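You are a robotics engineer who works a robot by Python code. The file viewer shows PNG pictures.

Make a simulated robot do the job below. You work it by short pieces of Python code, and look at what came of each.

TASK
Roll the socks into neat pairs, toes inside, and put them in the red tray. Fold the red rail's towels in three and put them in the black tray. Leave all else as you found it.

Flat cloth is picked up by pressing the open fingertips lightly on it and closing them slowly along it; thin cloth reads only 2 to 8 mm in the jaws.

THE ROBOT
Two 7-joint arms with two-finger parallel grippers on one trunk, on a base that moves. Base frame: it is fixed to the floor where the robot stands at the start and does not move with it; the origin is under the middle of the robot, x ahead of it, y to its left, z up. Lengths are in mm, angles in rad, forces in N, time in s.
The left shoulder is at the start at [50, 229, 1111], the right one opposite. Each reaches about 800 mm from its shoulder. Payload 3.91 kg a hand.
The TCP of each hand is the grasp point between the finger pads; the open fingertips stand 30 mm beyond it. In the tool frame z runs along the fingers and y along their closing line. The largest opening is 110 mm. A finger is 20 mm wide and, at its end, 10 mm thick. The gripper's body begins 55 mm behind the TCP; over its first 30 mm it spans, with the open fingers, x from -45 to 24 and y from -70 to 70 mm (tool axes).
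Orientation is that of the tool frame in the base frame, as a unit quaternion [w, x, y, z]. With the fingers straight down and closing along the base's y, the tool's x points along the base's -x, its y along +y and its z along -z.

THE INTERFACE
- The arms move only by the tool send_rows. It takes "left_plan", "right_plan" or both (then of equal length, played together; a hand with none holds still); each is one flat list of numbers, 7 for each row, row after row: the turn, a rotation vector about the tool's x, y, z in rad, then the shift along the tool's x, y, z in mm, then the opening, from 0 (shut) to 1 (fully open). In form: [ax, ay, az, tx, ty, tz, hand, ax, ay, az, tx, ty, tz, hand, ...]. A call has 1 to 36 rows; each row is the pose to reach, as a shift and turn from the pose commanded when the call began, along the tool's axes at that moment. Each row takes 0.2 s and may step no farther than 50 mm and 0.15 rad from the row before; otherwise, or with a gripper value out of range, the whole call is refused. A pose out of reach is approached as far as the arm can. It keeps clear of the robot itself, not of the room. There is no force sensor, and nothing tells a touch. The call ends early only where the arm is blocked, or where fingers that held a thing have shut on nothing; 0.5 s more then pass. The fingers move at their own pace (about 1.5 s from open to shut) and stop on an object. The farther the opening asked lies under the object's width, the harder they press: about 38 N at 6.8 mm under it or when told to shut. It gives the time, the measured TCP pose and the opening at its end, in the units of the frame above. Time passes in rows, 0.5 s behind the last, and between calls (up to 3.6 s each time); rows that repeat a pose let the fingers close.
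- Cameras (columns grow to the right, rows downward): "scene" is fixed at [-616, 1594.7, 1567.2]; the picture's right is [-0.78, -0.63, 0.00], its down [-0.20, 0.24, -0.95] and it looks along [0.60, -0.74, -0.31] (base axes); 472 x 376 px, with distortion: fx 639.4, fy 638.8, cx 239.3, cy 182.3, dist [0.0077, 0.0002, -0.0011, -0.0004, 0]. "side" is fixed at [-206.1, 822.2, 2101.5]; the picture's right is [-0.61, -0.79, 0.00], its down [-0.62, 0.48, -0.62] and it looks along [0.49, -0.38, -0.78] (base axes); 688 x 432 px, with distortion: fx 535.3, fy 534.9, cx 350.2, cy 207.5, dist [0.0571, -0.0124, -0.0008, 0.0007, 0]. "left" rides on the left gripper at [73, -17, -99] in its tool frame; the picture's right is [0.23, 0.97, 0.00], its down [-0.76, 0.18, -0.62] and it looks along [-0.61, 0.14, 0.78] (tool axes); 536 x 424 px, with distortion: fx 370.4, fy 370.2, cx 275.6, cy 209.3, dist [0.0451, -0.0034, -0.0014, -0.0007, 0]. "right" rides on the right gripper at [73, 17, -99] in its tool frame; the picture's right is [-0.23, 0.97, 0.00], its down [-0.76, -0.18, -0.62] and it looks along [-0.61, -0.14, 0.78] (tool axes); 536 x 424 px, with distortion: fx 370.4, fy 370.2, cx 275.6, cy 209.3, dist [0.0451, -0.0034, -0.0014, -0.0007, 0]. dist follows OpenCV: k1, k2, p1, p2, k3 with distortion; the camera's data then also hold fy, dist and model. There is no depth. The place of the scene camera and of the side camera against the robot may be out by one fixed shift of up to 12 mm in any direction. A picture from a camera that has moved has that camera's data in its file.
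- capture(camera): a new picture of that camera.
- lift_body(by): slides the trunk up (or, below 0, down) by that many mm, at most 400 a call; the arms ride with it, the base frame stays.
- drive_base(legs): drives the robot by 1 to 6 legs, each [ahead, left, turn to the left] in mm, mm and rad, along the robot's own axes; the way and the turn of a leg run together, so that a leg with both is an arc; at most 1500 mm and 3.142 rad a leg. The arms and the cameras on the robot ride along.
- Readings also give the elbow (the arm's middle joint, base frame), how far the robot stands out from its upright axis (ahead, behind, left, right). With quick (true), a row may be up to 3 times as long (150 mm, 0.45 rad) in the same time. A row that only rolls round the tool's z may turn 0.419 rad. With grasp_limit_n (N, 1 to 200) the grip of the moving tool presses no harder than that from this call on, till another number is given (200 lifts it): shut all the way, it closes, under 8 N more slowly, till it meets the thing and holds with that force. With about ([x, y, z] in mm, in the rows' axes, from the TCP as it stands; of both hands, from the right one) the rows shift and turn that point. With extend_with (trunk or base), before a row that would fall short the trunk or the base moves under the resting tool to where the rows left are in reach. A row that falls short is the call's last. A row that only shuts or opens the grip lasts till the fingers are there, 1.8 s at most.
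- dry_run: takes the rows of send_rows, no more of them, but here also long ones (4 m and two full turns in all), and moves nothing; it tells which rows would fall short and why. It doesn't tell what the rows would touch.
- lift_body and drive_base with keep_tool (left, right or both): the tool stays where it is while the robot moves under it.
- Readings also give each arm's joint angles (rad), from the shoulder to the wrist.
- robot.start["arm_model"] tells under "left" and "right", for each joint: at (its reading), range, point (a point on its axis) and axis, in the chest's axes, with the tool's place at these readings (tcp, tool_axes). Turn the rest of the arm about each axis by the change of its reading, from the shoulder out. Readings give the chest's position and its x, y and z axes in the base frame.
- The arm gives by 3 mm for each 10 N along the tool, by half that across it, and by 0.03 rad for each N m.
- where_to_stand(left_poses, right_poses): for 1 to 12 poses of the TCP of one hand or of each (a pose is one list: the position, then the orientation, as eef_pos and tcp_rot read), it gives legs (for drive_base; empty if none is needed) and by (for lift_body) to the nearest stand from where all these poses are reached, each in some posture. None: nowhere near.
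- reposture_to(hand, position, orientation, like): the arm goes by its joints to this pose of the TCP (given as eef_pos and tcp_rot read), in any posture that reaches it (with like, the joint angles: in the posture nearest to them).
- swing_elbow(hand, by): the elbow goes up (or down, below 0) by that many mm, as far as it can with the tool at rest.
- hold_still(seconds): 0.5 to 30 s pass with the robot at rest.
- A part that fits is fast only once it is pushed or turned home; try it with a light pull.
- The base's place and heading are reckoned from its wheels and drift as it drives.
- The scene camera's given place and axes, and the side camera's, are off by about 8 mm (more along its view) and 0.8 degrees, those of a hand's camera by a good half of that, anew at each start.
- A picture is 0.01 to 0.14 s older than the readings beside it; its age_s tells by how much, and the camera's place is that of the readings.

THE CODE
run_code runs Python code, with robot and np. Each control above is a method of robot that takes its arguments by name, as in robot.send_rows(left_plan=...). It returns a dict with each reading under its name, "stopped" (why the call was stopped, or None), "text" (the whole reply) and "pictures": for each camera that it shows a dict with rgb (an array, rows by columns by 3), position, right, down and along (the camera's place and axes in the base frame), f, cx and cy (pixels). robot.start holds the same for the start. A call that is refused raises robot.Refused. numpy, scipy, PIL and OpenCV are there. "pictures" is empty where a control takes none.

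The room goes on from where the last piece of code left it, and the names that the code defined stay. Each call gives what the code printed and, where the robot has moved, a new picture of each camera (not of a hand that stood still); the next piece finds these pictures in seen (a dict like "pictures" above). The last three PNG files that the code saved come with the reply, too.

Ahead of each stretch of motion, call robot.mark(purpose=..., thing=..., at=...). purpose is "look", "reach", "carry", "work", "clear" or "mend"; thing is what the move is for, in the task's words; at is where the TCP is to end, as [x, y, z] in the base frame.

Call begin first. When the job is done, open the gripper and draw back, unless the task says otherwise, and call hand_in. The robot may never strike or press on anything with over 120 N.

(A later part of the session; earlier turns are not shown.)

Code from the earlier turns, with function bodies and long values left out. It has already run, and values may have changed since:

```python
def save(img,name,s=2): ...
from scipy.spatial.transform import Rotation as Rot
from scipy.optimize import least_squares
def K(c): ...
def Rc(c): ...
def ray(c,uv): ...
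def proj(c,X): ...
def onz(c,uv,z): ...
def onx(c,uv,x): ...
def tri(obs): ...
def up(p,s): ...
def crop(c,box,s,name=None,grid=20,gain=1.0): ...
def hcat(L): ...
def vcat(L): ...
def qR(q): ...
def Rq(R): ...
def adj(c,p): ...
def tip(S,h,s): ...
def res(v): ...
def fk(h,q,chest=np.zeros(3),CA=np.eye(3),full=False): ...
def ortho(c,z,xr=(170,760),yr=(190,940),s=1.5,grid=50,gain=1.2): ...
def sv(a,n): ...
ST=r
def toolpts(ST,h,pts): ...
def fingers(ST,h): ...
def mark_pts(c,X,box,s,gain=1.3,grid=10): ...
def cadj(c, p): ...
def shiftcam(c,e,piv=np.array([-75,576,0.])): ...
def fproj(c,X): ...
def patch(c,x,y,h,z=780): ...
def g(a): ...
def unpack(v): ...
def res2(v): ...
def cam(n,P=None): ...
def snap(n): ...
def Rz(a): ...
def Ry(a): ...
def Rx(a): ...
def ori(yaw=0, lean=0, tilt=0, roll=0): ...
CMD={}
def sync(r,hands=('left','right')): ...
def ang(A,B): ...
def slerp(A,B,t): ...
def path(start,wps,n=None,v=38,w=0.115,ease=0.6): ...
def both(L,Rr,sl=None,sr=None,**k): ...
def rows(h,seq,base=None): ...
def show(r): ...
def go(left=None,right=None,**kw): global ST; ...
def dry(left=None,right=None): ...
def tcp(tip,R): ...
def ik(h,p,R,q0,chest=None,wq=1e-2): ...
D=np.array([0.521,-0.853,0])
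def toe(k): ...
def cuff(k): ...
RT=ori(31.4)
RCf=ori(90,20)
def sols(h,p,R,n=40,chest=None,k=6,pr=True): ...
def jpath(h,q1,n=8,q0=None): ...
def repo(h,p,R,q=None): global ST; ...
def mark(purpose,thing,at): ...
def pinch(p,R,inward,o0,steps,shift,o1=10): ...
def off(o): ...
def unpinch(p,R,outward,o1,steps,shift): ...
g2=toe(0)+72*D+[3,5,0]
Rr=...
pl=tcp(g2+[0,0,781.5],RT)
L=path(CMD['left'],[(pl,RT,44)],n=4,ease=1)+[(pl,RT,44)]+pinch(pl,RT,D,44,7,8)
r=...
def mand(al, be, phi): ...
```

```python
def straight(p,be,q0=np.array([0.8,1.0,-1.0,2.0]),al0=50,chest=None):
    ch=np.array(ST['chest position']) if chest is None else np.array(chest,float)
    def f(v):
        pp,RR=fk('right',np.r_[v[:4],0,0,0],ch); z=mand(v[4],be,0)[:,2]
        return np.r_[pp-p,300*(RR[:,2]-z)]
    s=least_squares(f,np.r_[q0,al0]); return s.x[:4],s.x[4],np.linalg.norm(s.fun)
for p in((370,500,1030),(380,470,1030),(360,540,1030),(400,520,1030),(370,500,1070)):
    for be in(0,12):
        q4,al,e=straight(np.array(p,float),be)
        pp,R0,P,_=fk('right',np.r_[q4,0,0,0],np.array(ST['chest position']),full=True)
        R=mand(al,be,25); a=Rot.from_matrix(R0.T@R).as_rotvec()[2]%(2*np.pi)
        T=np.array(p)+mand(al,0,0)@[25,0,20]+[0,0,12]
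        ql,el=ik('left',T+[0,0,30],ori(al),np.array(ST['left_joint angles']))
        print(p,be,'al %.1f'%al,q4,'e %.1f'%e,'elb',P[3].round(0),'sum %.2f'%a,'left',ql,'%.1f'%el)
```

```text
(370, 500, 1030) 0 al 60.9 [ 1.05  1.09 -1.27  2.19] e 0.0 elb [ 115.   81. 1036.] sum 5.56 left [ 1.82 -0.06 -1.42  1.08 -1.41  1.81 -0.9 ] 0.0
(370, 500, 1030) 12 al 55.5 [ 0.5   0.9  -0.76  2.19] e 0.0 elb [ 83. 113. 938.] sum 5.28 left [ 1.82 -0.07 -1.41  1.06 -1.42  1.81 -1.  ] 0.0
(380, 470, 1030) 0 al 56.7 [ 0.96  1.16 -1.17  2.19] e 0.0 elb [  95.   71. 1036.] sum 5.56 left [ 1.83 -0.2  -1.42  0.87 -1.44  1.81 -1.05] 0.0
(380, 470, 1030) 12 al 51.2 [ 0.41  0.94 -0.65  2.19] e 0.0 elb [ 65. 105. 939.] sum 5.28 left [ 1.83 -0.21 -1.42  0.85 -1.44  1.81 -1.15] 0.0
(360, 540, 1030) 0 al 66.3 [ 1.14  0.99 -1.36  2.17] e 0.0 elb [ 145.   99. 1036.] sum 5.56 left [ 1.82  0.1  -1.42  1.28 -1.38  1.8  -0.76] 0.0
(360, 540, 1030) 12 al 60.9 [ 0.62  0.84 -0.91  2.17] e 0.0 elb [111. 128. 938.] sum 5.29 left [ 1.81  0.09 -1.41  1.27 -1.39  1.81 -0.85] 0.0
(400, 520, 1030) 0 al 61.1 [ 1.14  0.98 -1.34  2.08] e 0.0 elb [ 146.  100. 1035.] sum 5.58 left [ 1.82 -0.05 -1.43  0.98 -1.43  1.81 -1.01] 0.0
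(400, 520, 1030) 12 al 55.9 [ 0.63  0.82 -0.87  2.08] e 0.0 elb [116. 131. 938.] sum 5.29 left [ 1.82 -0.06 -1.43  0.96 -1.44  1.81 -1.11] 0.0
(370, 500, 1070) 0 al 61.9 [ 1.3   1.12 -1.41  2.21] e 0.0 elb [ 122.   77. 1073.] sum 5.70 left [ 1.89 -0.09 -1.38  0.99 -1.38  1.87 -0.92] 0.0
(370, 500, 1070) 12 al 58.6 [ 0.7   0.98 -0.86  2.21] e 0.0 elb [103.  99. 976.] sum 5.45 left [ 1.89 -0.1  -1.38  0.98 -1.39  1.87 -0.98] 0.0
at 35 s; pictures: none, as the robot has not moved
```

```python
PM=np.array([380,520,1030.])
qs,AL,e=straight(PM,0); print(qs,AL,e)
M0=mand(AL,0,0); dM,wM=M0[:,0],M0[:,2]
RL=ori(AL)
Tstand=PM+25*dM+(20+75)*wM+[0,0,14]
L=path(CMD['left'],[(tcp([305,385,860],RT),RT,0),(tcp([345,395,990],RT),ori(36),0),(tcp([375,440,1044],RT),ori(45),0),(tcp(Tstand,RL),RL,0)],v=26)
r=dry(L)
if 'every row is in reach' in r['text']:
    mark("carry","blue socks (to the rolling hand)",L[-1][0]); r=go(L)
    sv(crop(snap('left'),(60,20,460,300),3.5,gain=1.6,grid=0),'a.png')
RM=mand(AL,0,25)
qM,e=ik('right',PM,RM,np.r_[qs,2.72,0,2.84],wq=1); print(qM,e); jpath('right',qM)
```

```text
[ 1.11  1.02 -1.33  2.14] 62.57553260684303 2.7188201505482593e-13
every row is in reach
left [ 446.2  593.  1073.6] err [ 0.25  0.19 -0.4 ] 0.005 grip 5.6 q [1.817, 0.14, -1.45, 1.112, -1.415, 1.815, -1.045] elb [274.1, 828.0, 1188.0]
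right [430.6 214.6 944.1] err [ 0.6   0.86 -0.09] 0.004 grip 40.6 q [1.719, 1.161, -1.817, 1.363, 2.246, -1.285, -1.325] elb [113.9, 70.0, 1127.0]
t 39.5 chest [-75.7, 576.0, 1110.5] stopped: None
[ 1.11  1.02 -1.33  2.14  2.72  0.    2.84] 4.230593749547349e-05
  [431. 215. 944.] z [ 0.1   0.57 -0.82] elb [ 115.   70. 1127.]
  [440. 270. 943.] z [ 0.16  0.65 -0.74] elb [ 121.   73. 1117.]
  [443. 323. 947.] z [ 0.2   0.74 -0.64] elb [ 126.   76. 1108.]
  [440. 372. 956.] z [ 0.24  0.81 -0.53] elb [ 130.   79. 1097.]
  [433. 415. 968.] z [ 0.28  0.87 -0.41] elb [ 134.   82. 1086.]
  [422. 452. 983.] z [ 0.32  0.9  -0.3 ] elb [ 136.   85. 1074.]
  [409. 482. 999.] z [ 0.36  0.92 -0.18] elb [ 138.   88. 1061.]
  [ 395.  504. 1015.] z [ 0.41  0.91 -0.08] elb [ 138.   91. 1049.]
  [ 380.  520. 1030.] z [0.46 0.89 0.  ] elb [ 138.   94. 1036.]
at 40 s; pictures: scene, left, side, a.png
```

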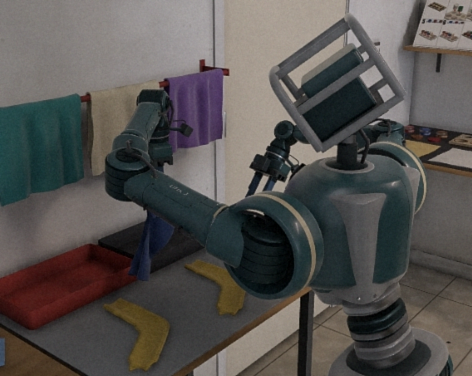

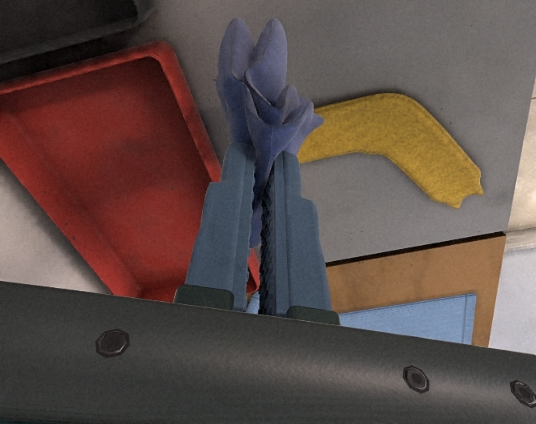

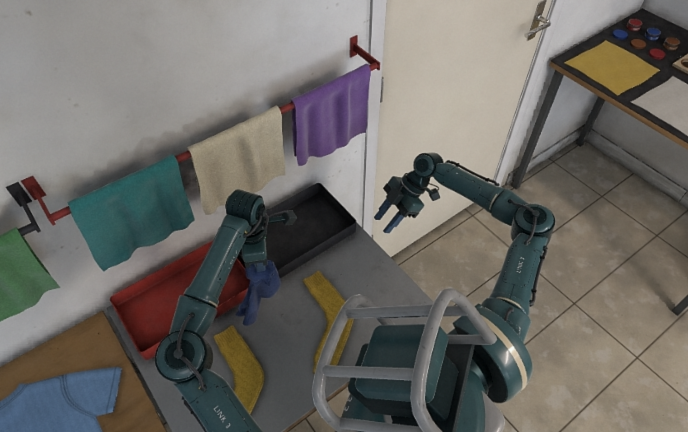

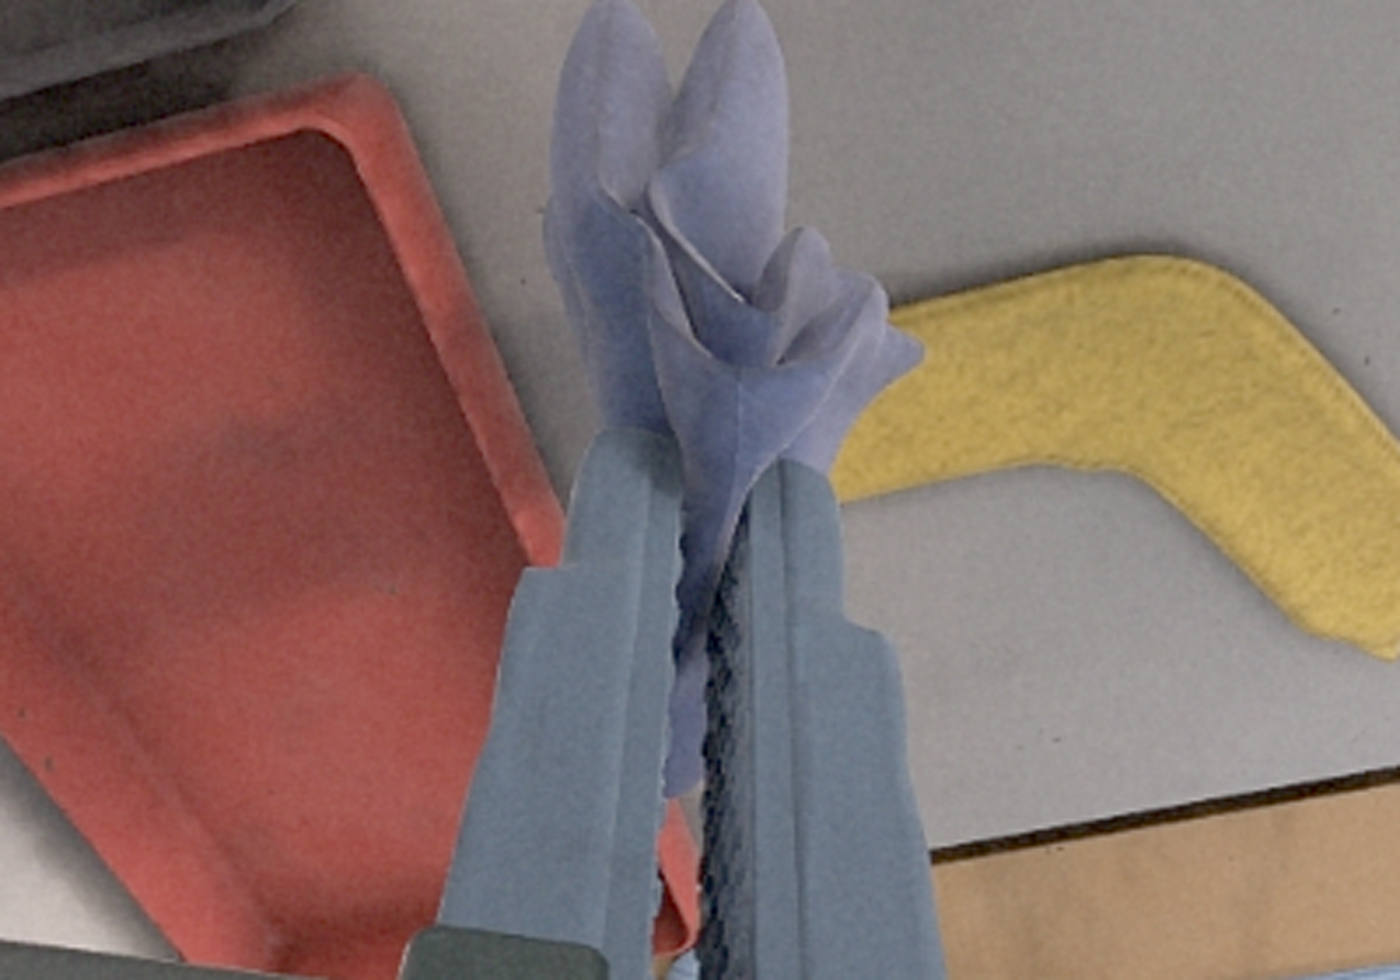

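```python
a=crop(cam('scene'),(100,170,220,300),7,gain=1.8,grid=0); b=crop(cam('side'),(210,225,320,345),7,gain=1.8,grid=0)
sv(hcat([a,b]),'a.png')
cl=cam('left'); Tl=np.array(ST['left_eef_pos'])+30*RL[:,2]
def loc(X): return (np.array(X)-Tl)@np.c_[dM,wM,[0,0,1]]
for nm_,uv in(('spike',(323,120)),('top corner',(311,100)),('low corner',(290,86)),('heelA',(235,19)),('heelB',(273,19))):
    print(nm_,[loc(onz(cl,uv,Tl[2]-dz)).round(0).tolist() for dz in((15,25,35,45) if 'heel' not in nm_ else (50,70,90))])
```

```text
spike [[-22.0, -18.0, -15.0], [-24.0, -14.0, -25.0], [-26.0, -10.0, -35.0], [-29.0, -6.0, -45.0]]
top corner [[-15.0, -25.0, -15.0], [-16.0, -22.0, -25.0], [-18.0, -18.0, -35.0], [-20.0, -14.0, -45.0]]
low corner [[-5.0, -29.0, -15.0], [-6.0, -25.0, -25.0], [-8.0, -22.0, -35.0], [-9.0, -18.0, -45.0]]
heelA [[20.0, -39.0, -50.0], [21.0, -34.0, -70.0], [22.0, -30.0, -90.0]]
heelB [[4.0, -42.0, -50.0], [4.0, -38.0, -70.0], [3.0, -34.0, -90.0]]
at 40 s; pictures: a.png
```

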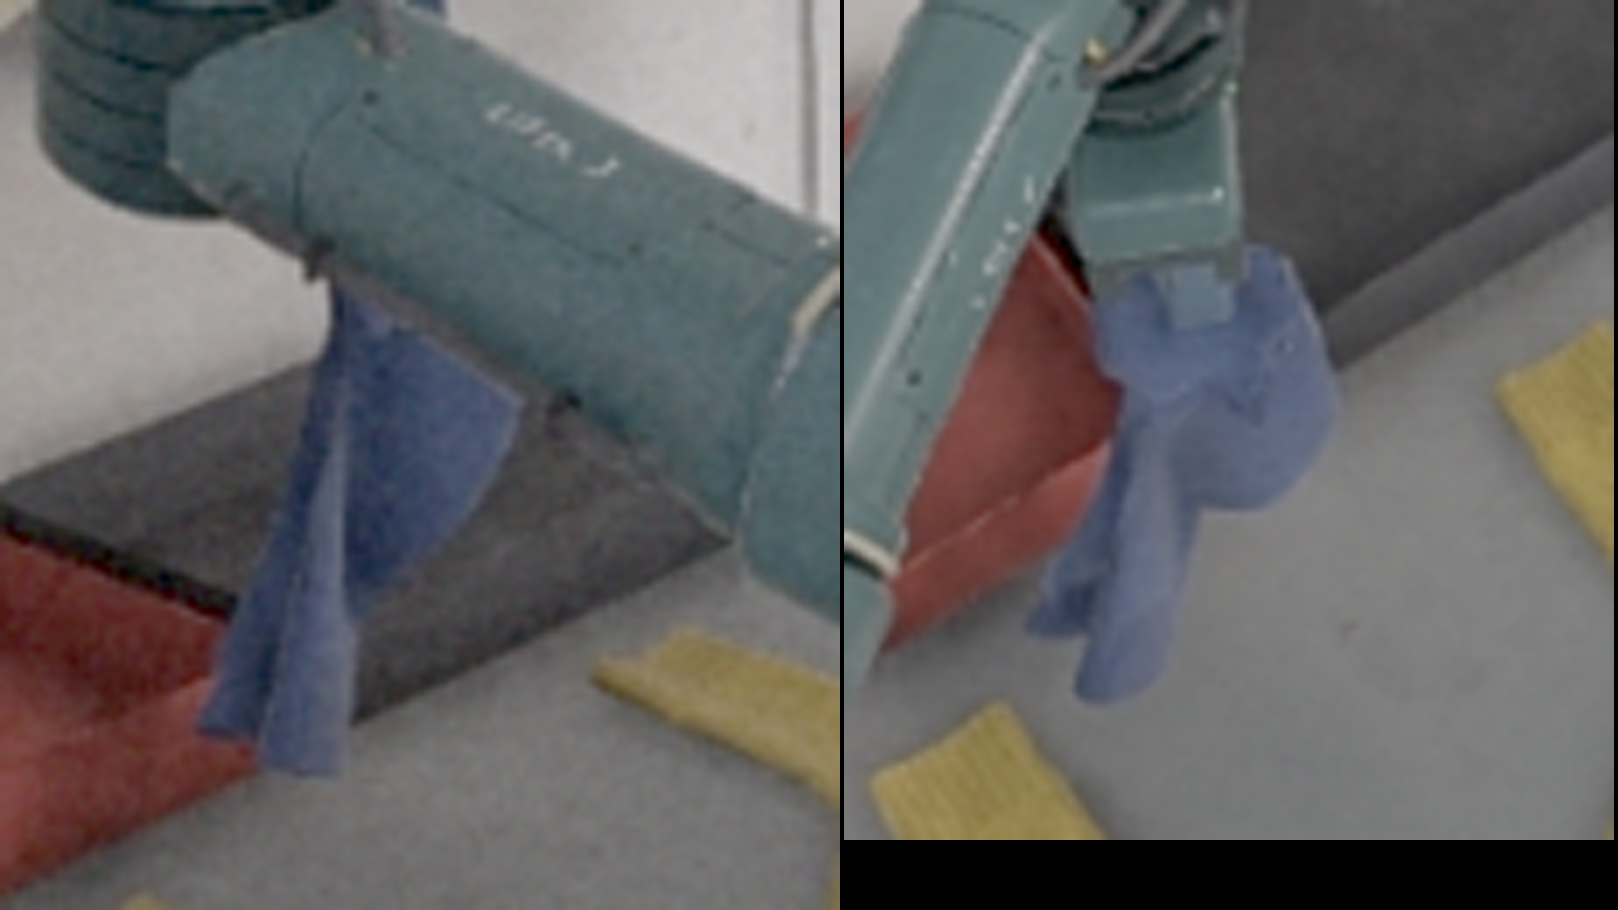

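```python
RM=mand(AL,0,60)
qM,e=ik('right',PM,RM,np.r_[qs,2.3,0,2.65],wq=1); print(qM,e)
mark("reach","blue socks' toes",PM)
r=repo('right',PM,RM,qM)
cl,cr=snap('left'),snap('right')
sv(hcat([crop(cl,(110,0,430,330),2.8,gain=1.6),crop(cr,(110,0,430,330),2.8,gain=1.6)]),'a.png')
```

```text
[ 1.12  1.02 -1.33  2.14  2.3   0.    2.65] 0.00013865095261282053
left [ 446.1  592.7 1073.7] err [ 0.15 -0.11 -0.3 ] 0.002 grip 5.6 q [1.815, 0.14, -1.45, 1.114, -1.415, 1.813, -1.038] elb [274.9, 828.0, 1188.8]
right [ 380.2  519.7 1029.8] err [ 0.2 -0.3 -0.2] 0.006 grip 40.6 q [1.124, 1.016, -1.342, 2.14, 2.372, 0.01, 2.588] elb [138.0, 92.8, 1038.0]
t 44.4 chest [-75.7, 575.9, 1111.2] stopped: None
at 44 s; pictures: scene, right, side, a.png
```

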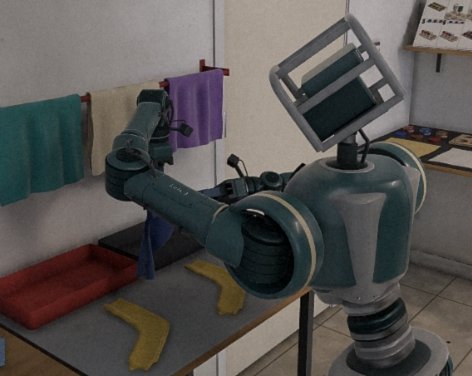

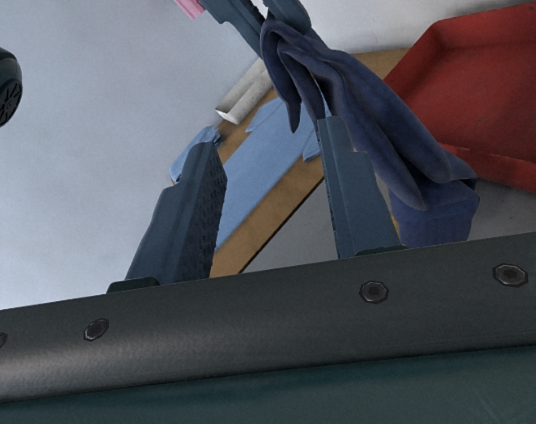

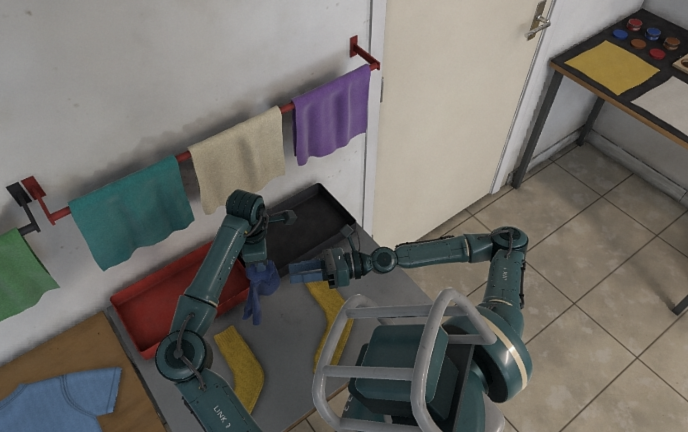

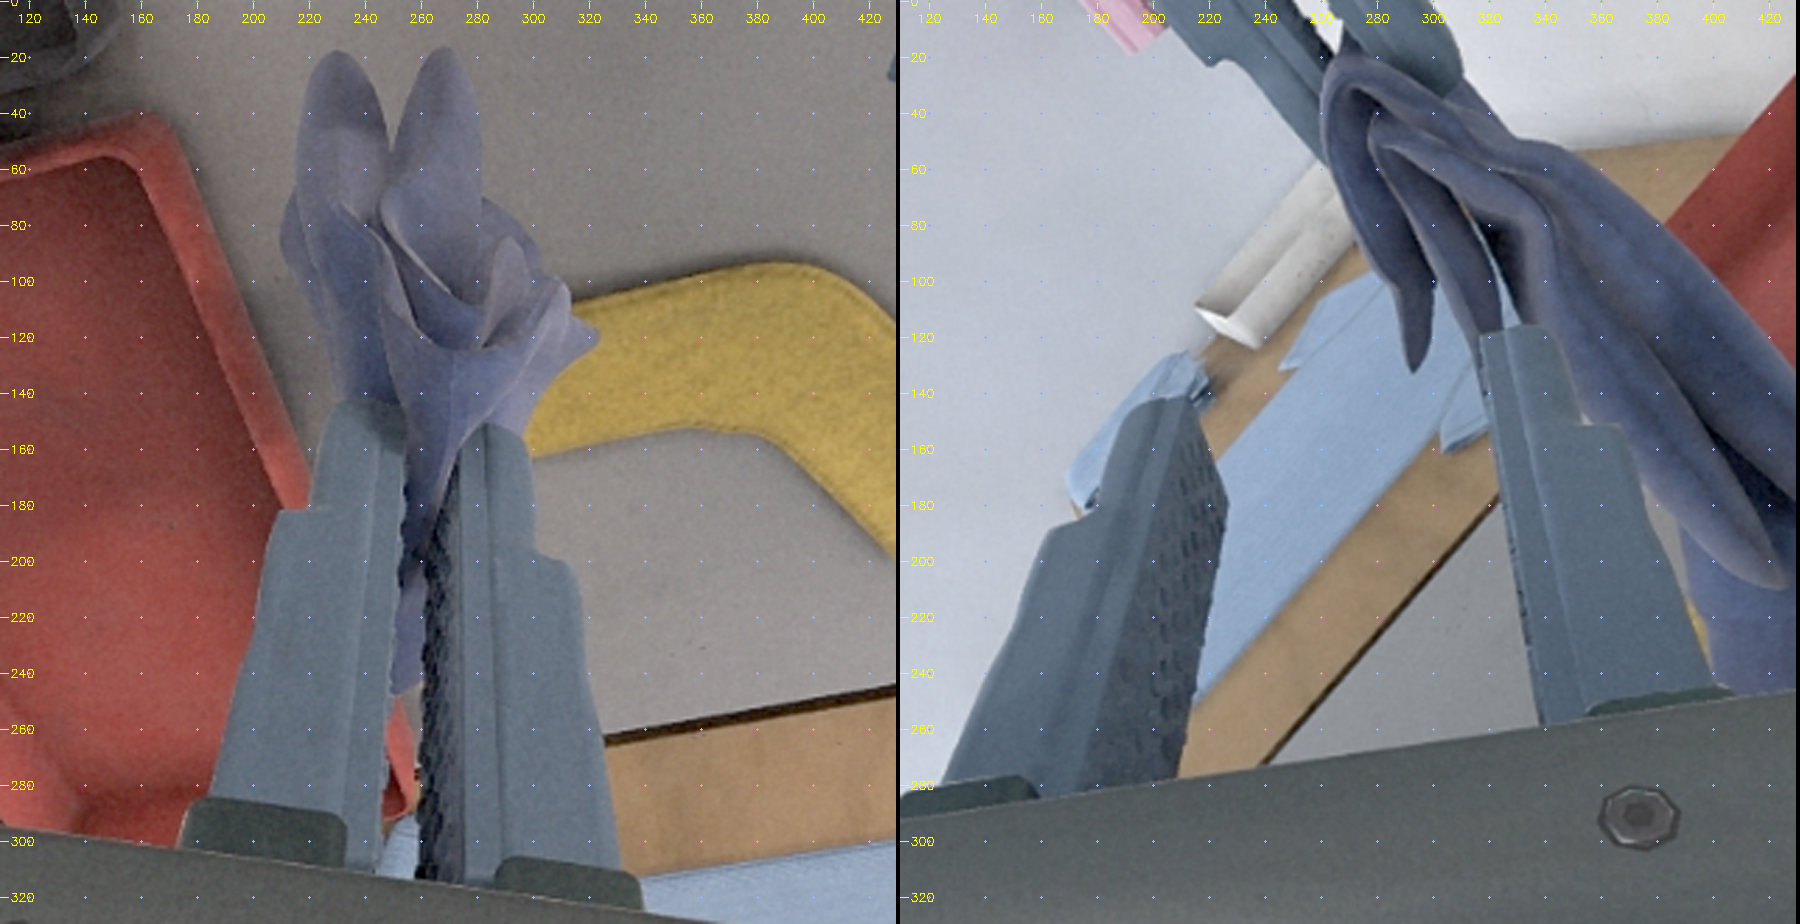

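```python
for nm_,a,b in(('top apex',(272,124),(271,30)),('low apex',(280,113),(283,52)),('top spike',(313,112),(293,133)),('top spike2',(310,99),(293,133)),('top shoulder',(310,99),(272,85)),('low shoulder',(291,85),(301,98)),('heelB',(267,16),(424,208)),('heelA',(231,18),(470,178))):
    X,e=tri([(cl,a),(cr,b)]); print(nm_,loc(X),e)
for w_ in(-20,-15,-10):
    d_=ray(cl,(323,120)); t=(w_-loc(cl['position'])[1])/(d_@wM); X=cl['position']+t*d_; print(loc(X),proj(cr,X))
print('left finger corners in right cam',proj(cr,fingers(ST,'left')).round(0).tolist())
a=mark_pts(cr,fingers(ST,'left'),(200,0,360,150),6,gain=1.8); sv(a,'a.png')
print('right TCP',loc(ST['right_eef_pos']))
```

```text
top apex [  0.26 -24.17   9.86] [array([1.4, 0.1]), array([ 0.8, -0.8])]
low apex [ -2.28 -24.14  -0.29] [array([0.4, 0. ]), array([ 0.2, -0.2])]
top spike [-24.93 -12.82 -37.83] [array([8. , 0.1]), array([ 5.2, -4.4])]
top spike2 [-21.98 -19.71 -34.92] [array([10.1, -0.1]), array([ 6.5, -5.6])]
top shoulder [-13.45 -29.47  -6.31] [array([3.5, 0.1]), array([ 2.1, -1.8])]
low shoulder [ -7.61 -28.   -20.48] [array([4.2, 0.2]), array([ 2.7, -2.4])]
heelB [   3.04  -30.3  -117.87] [array([4.3, 0.3]), array([ 3.7, -2.8])]
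heelA [  27.41  -22.55 -123.55] [array([-2.1, -0.4]), array([-2.1,  1.5])]
[-20.82 -20.   -12.38] [271.66  95.29]
[-23.73 -15.   -24.27] [283.29 111.58]
[-26.64 -10.   -36.17] [293.69 126.13]
left finger corners in right cam [[289.0, 24.0], [290.0, 34.0], [307.0, 18.0], [304.0, 8.0], [281.0, 32.0], [281.0, 43.0], [266.0, 58.0], [267.0, 46.0]]
right TCP [-24.82 -95.46 -13.8 ]
at 44 s; pictures: a.png
```

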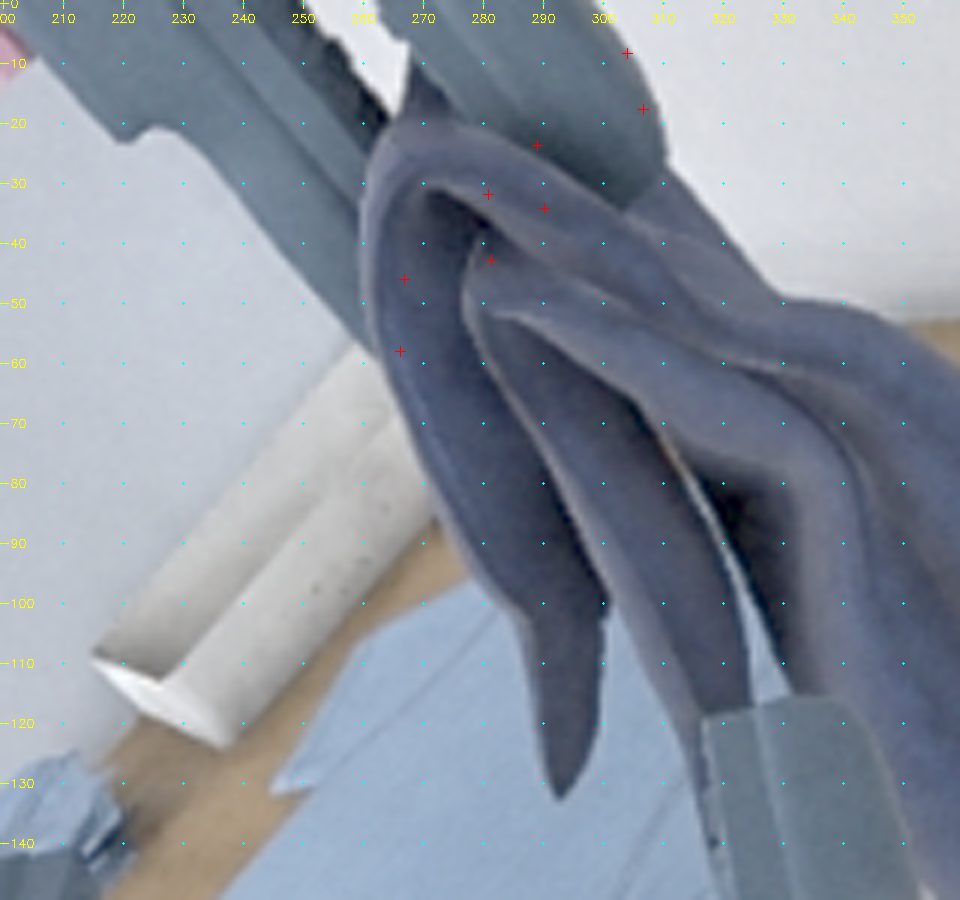

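```python
def hold(cd,cz,w=18): return tcp(PM+w*wM-cd*dM-np.array([0,0,cz]),RL)
RM=mand(AL,0,70)
L,Rr=both([(hold(-42,-62,70),RL,0),(hold(-42,-70,30),RL,0),(hold(-36,-70,18),RL,0),(hold(-25,-67),RL,0)],[(PM,RM,30)],v=16)
Rr=path(CMD['right'],[(PM,RM,30)],n=4)+[(PM,RM,30)]*(len(L)-4)
r=dry(L,Rr)
if 'every row is in reach' in r['text']:
    mark("carry","blue socks' toes into the right fingers",L[-1][0]); r=go(L,Rr)
    cl,cr=snap('left'),snap('right')
    sv(hcat([crop(cl,(110,0,430,330),2.8,gain=1.6),crop(cr,(110,0,430,330),2.8,gain=1.6)]),'a.png')
```

```text
every row is in reach
left [ 410.1  524.7 1127.2] err [-0.38  0.24  0.2 ] 0.004 grip 5.6 q [1.953, -0.047, -1.461, 0.981, -1.295, 1.852, -0.956] elb [260.2, 770.0, 1227.9]
right [ 380.   520.2 1030. ] err [0.  0.2 0. ] 0.002 grip 29.0 q [1.115, 1.014, -1.332, 2.138, 2.281, 0.003, 2.501] elb [137.8, 94.1, 1035.9]
t 46.7 chest [-75.6, 576.0, 1111.4] stopped: None
at 47 s; pictures: scene, right, left, side, a.png
```

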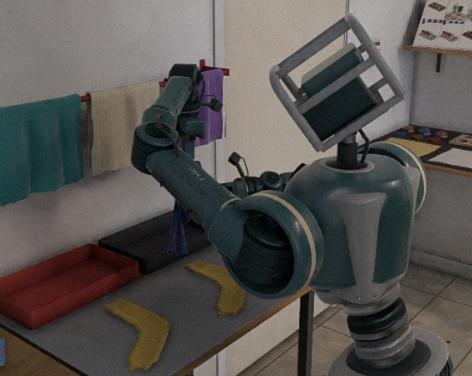

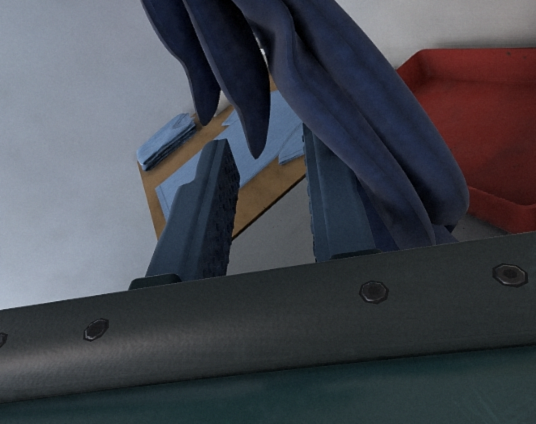

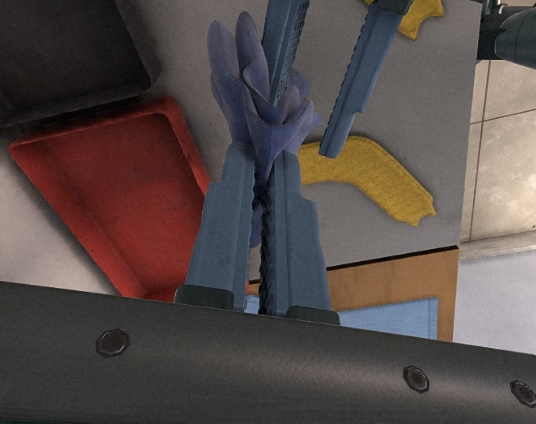

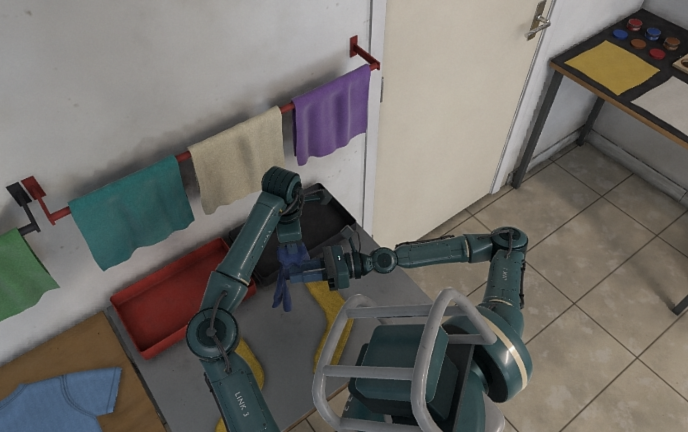

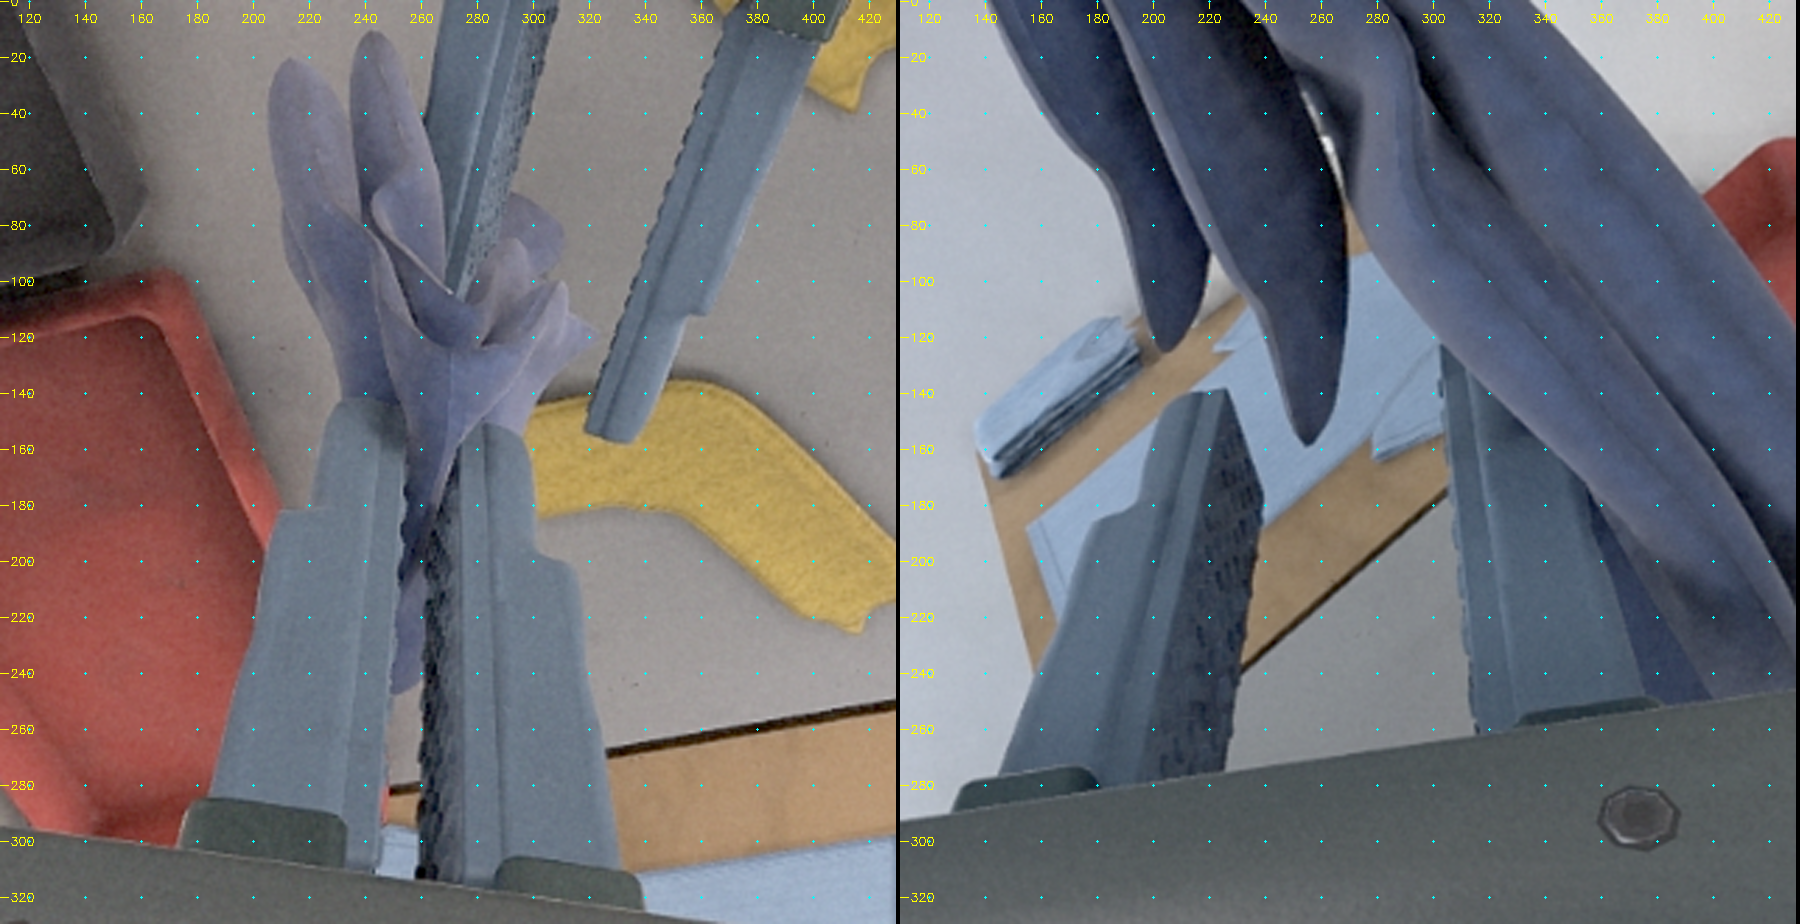

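```python
Tl=np.array(ST['left_eef_pos'])+30*RL[:,2]
def rt(X,h='right'): return (np.array(X)-ST[h+'_eef_pos'])@qR(ST[h+'_tcp_rot'])
X,e=tri([(cl,(323,120)),(cr,(204,125))]); print('top spike',loc(X),rt(X),e)
for zt in(0,8,16):
    d_=ray(cr,(256,158))@RM; o=rt(cr['position']); t=(zt-o[2])/d_[2]; Y=o+t*d_; X=PM+RM@Y; print('low spike',Y,loc(X),proj(cl,X))
print('right fingers in left cam',proj(cl,fingers(ST,'right')).round(0).tolist())
def spin(p,R,deg,o,step=0.4):
    n=int(np.ceil(abs(np.radians(deg))/step)); return [(p,R@Rz(deg*k/n),o) for k in range(1,n+1)]
r=dry(right=spin(PM,RM,-600,30))
r=dry(left=path(CMD['left'],[(hold(-24,-50),RL,0),(hold(-17,-32),RL,0),(hold(-13,-22),RL,0)],v=12))
```

```text
top spike [-28.36  -8.99 -39.46] [ 24.77 -13.02   8.87] [array([ 3.2, -0.4]), array([ 3.7, -2.7])]
low spike [13.58  0.56  0.  ] [-19.38 -18.04 -54.63] [311.12  84.88]
low spike [ 8.99 -1.01  8.  ] [-22.43 -10.04 -58.41] [311.68  98.92]
low spike [ 4.4  -2.58 16.  ] [-25.47  -2.04 -62.19] [312.21 111.75]
right fingers in left cam [[331.0, 134.0], [322.0, 147.0], [340.0, 154.0], [347.0, 140.0], [285.0, 116.0], [273.0, 128.0], [257.0, 122.0], [269.0, 110.0]]
Traceback (most recent call last):
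  File "code29", line 9, in <module>
    r=dry(right=spin(PM,RM,-600,30))
  File "code10", line 73, in dry
    r=robot.dry_run(**k); print(r['text']); return r
Refused: -6.98132 is not a number from -6.98132 to 6.98132
at 47 s; pictures: none, as the robot has not moved
```

```python
L=path(CMD['left'],[(hold(-29,-58),RL,0),(hold(-26,-45),RL,0),(hold(-19,-31),RL,0),(hold(-15,-24),RL,0)],v=10)
L+=[L[-1]]*5
Rr=[(PM,RM,30)]*(len(L)-4)+[(PM,RM,20),(PM,RM,12),(PM,RM,0),(PM,RM,0)]
r=dry(L,Rr); r2=dry(right=spin(PM,RM,-390,30))
if 'every row is in reach' in r['text']:
    mark("work","blue socks' toes (take with the right hand)",PM); r=go(L,Rr)
    cl,cr=snap('left'),snap('right')
    sv(hcat([crop(cl,(110,0,430,330),2.8,gain=1.6),crop(cr,(110,0,430,330),2.8,gain=1.6)]),'a.png')
```

```text
every row is in reach
every row is in reach
left [ 401.4  529.4 1084.1] err [-0.2   0.33  0.1 ] 0.003 grip 5.6 q [1.881, 0.021, -1.487, 1.154, -1.319, 1.775, -0.876] elb [269.0, 790.9, 1207.9]
right [ 380.1  520.2 1030. ] err [0.1 0.2 0. ] 0.002 grip 3.8 q [1.115, 1.014, -1.332, 2.138, 2.281, 0.003, 2.501] elb [137.8, 94.1, 1035.9]
t 51.8 chest [-75.6, 576.0, 1111.4] stopped: None
at 52 s; pictures: scene, right, left, side, a.png
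```

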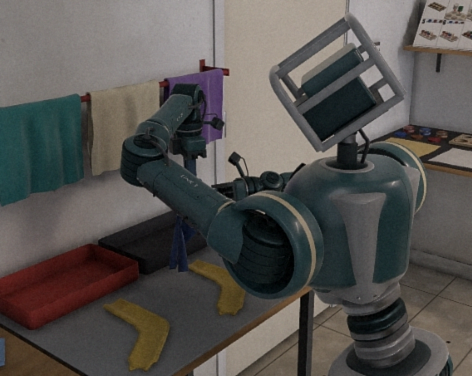

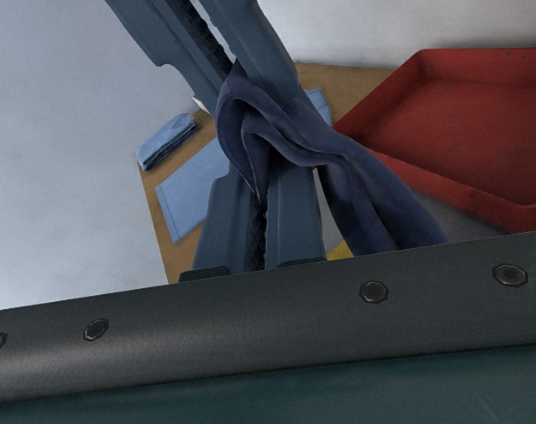

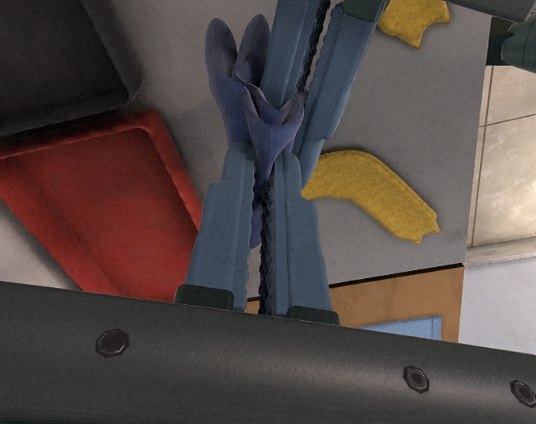

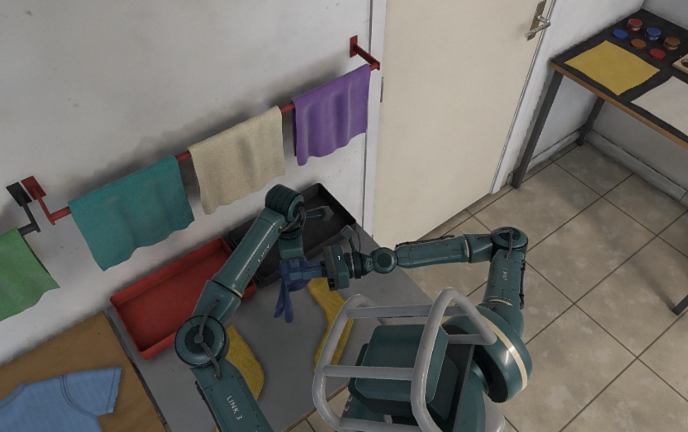

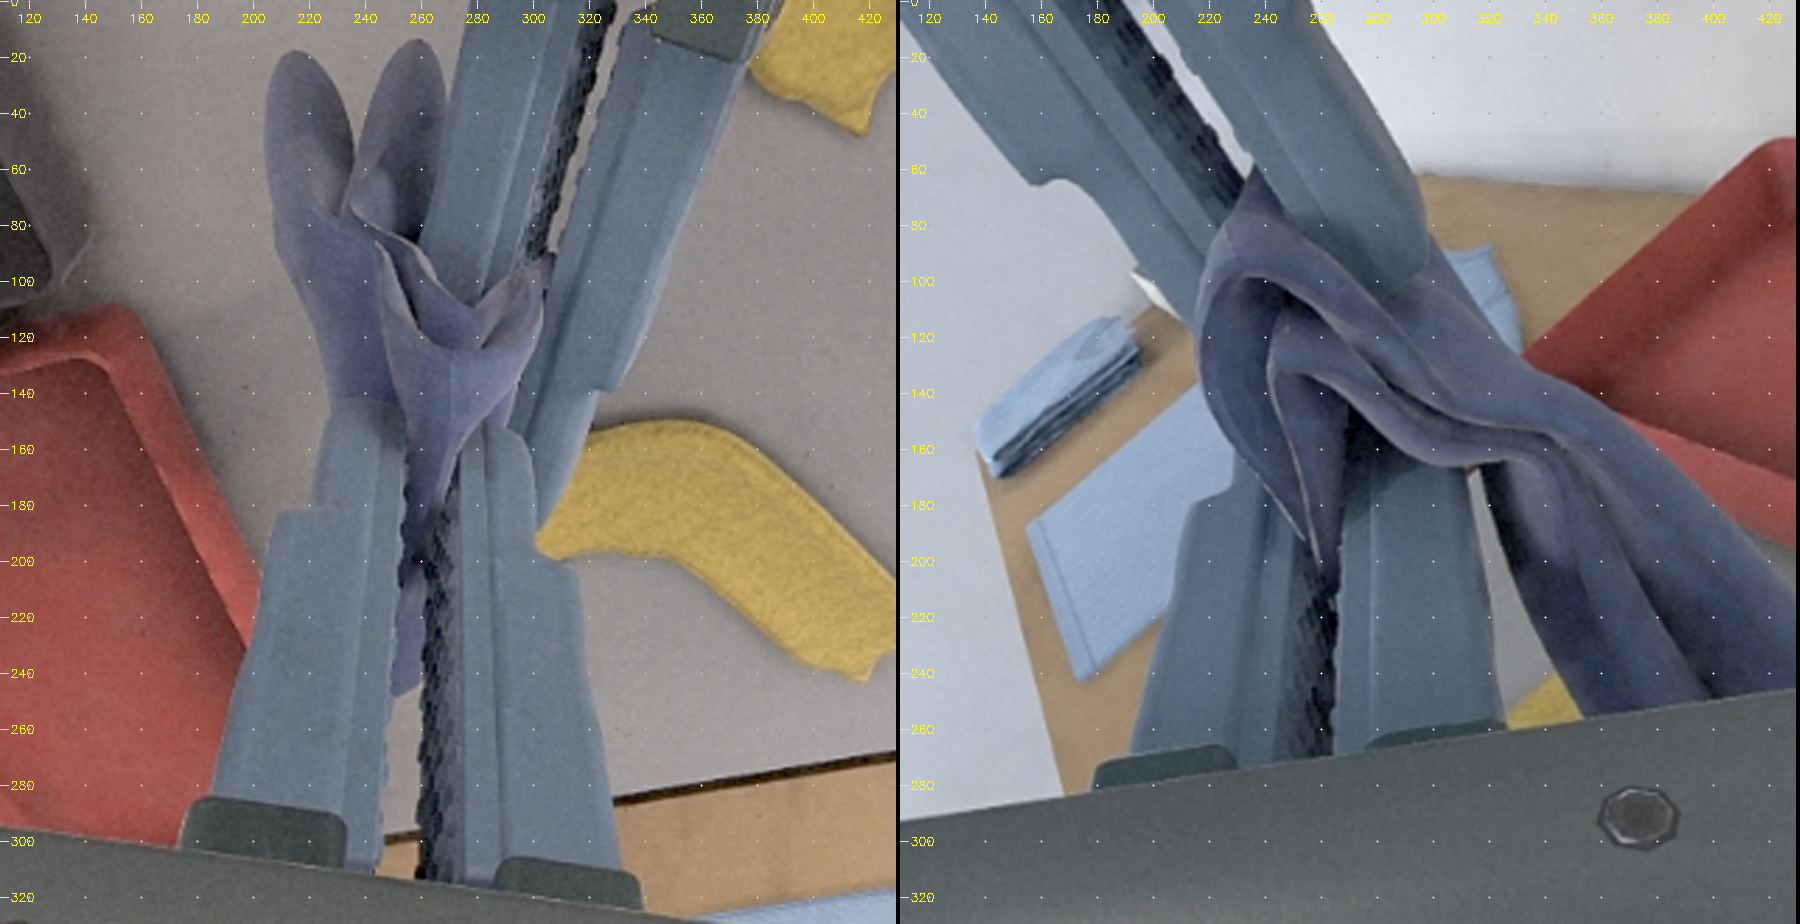

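```python
p0=CMD['left'][0]
L=[(p0,RL,14),(p0+[0,0,3],RL,26)]+path((p0+[0,0,3],RL,26),[(p0+[0,0,55],RL,50)],n=4)
S1=spin(PM,RM,-220,0,step=0.28)
Rr=[(PM,RM,0)]*3+S1; L+=[L[-1]]*(len(Rr)-len(L))
r=dry(L,Rr)
if 'every row is in reach' in r['text']:
    mark("work","blue socks (roll from the toes)",PM); r=go(L,Rr)
    cl,cr=snap('left'),snap('right')
    sv(hcat([crop(cl,(110,0,430,330),2.8,gain=1.6,grid=0),crop(cr,(110,0,430,330),2.8,gain=1.6,grid=0)]),'a.png')
    sv(hcat([crop(snap('scene'),(130,160,250,300),6,gain=1.8,grid=0),crop(snap('side'),(240,225,360,345),7,gain=1.8,grid=0)]),'b.png')
```

```text
every row is in reach
left [ 401.5  529.7 1139.1] err [-0.1   0.63  0.1 ] 0.004 grip 50.0 q [1.997, -0.024, -1.484, 1.014, -1.239, 1.85, -0.941] elb [256.0, 776.9, 1240.0]
right [ 380.2  520.1 1029.7] err [ 0.2  0.1 -0.3] 0.004 grip 3.8 q [1.103, 1.012, -1.319, 2.138, 0.243, -0.002, 0.691] elb [137.1, 94.1, 1033.9]
t 59.2 chest [-75.6, 576.0, 1110.7] stopped: None
at 60 s; pictures: scene, right, left, side, a.png, b.png
```

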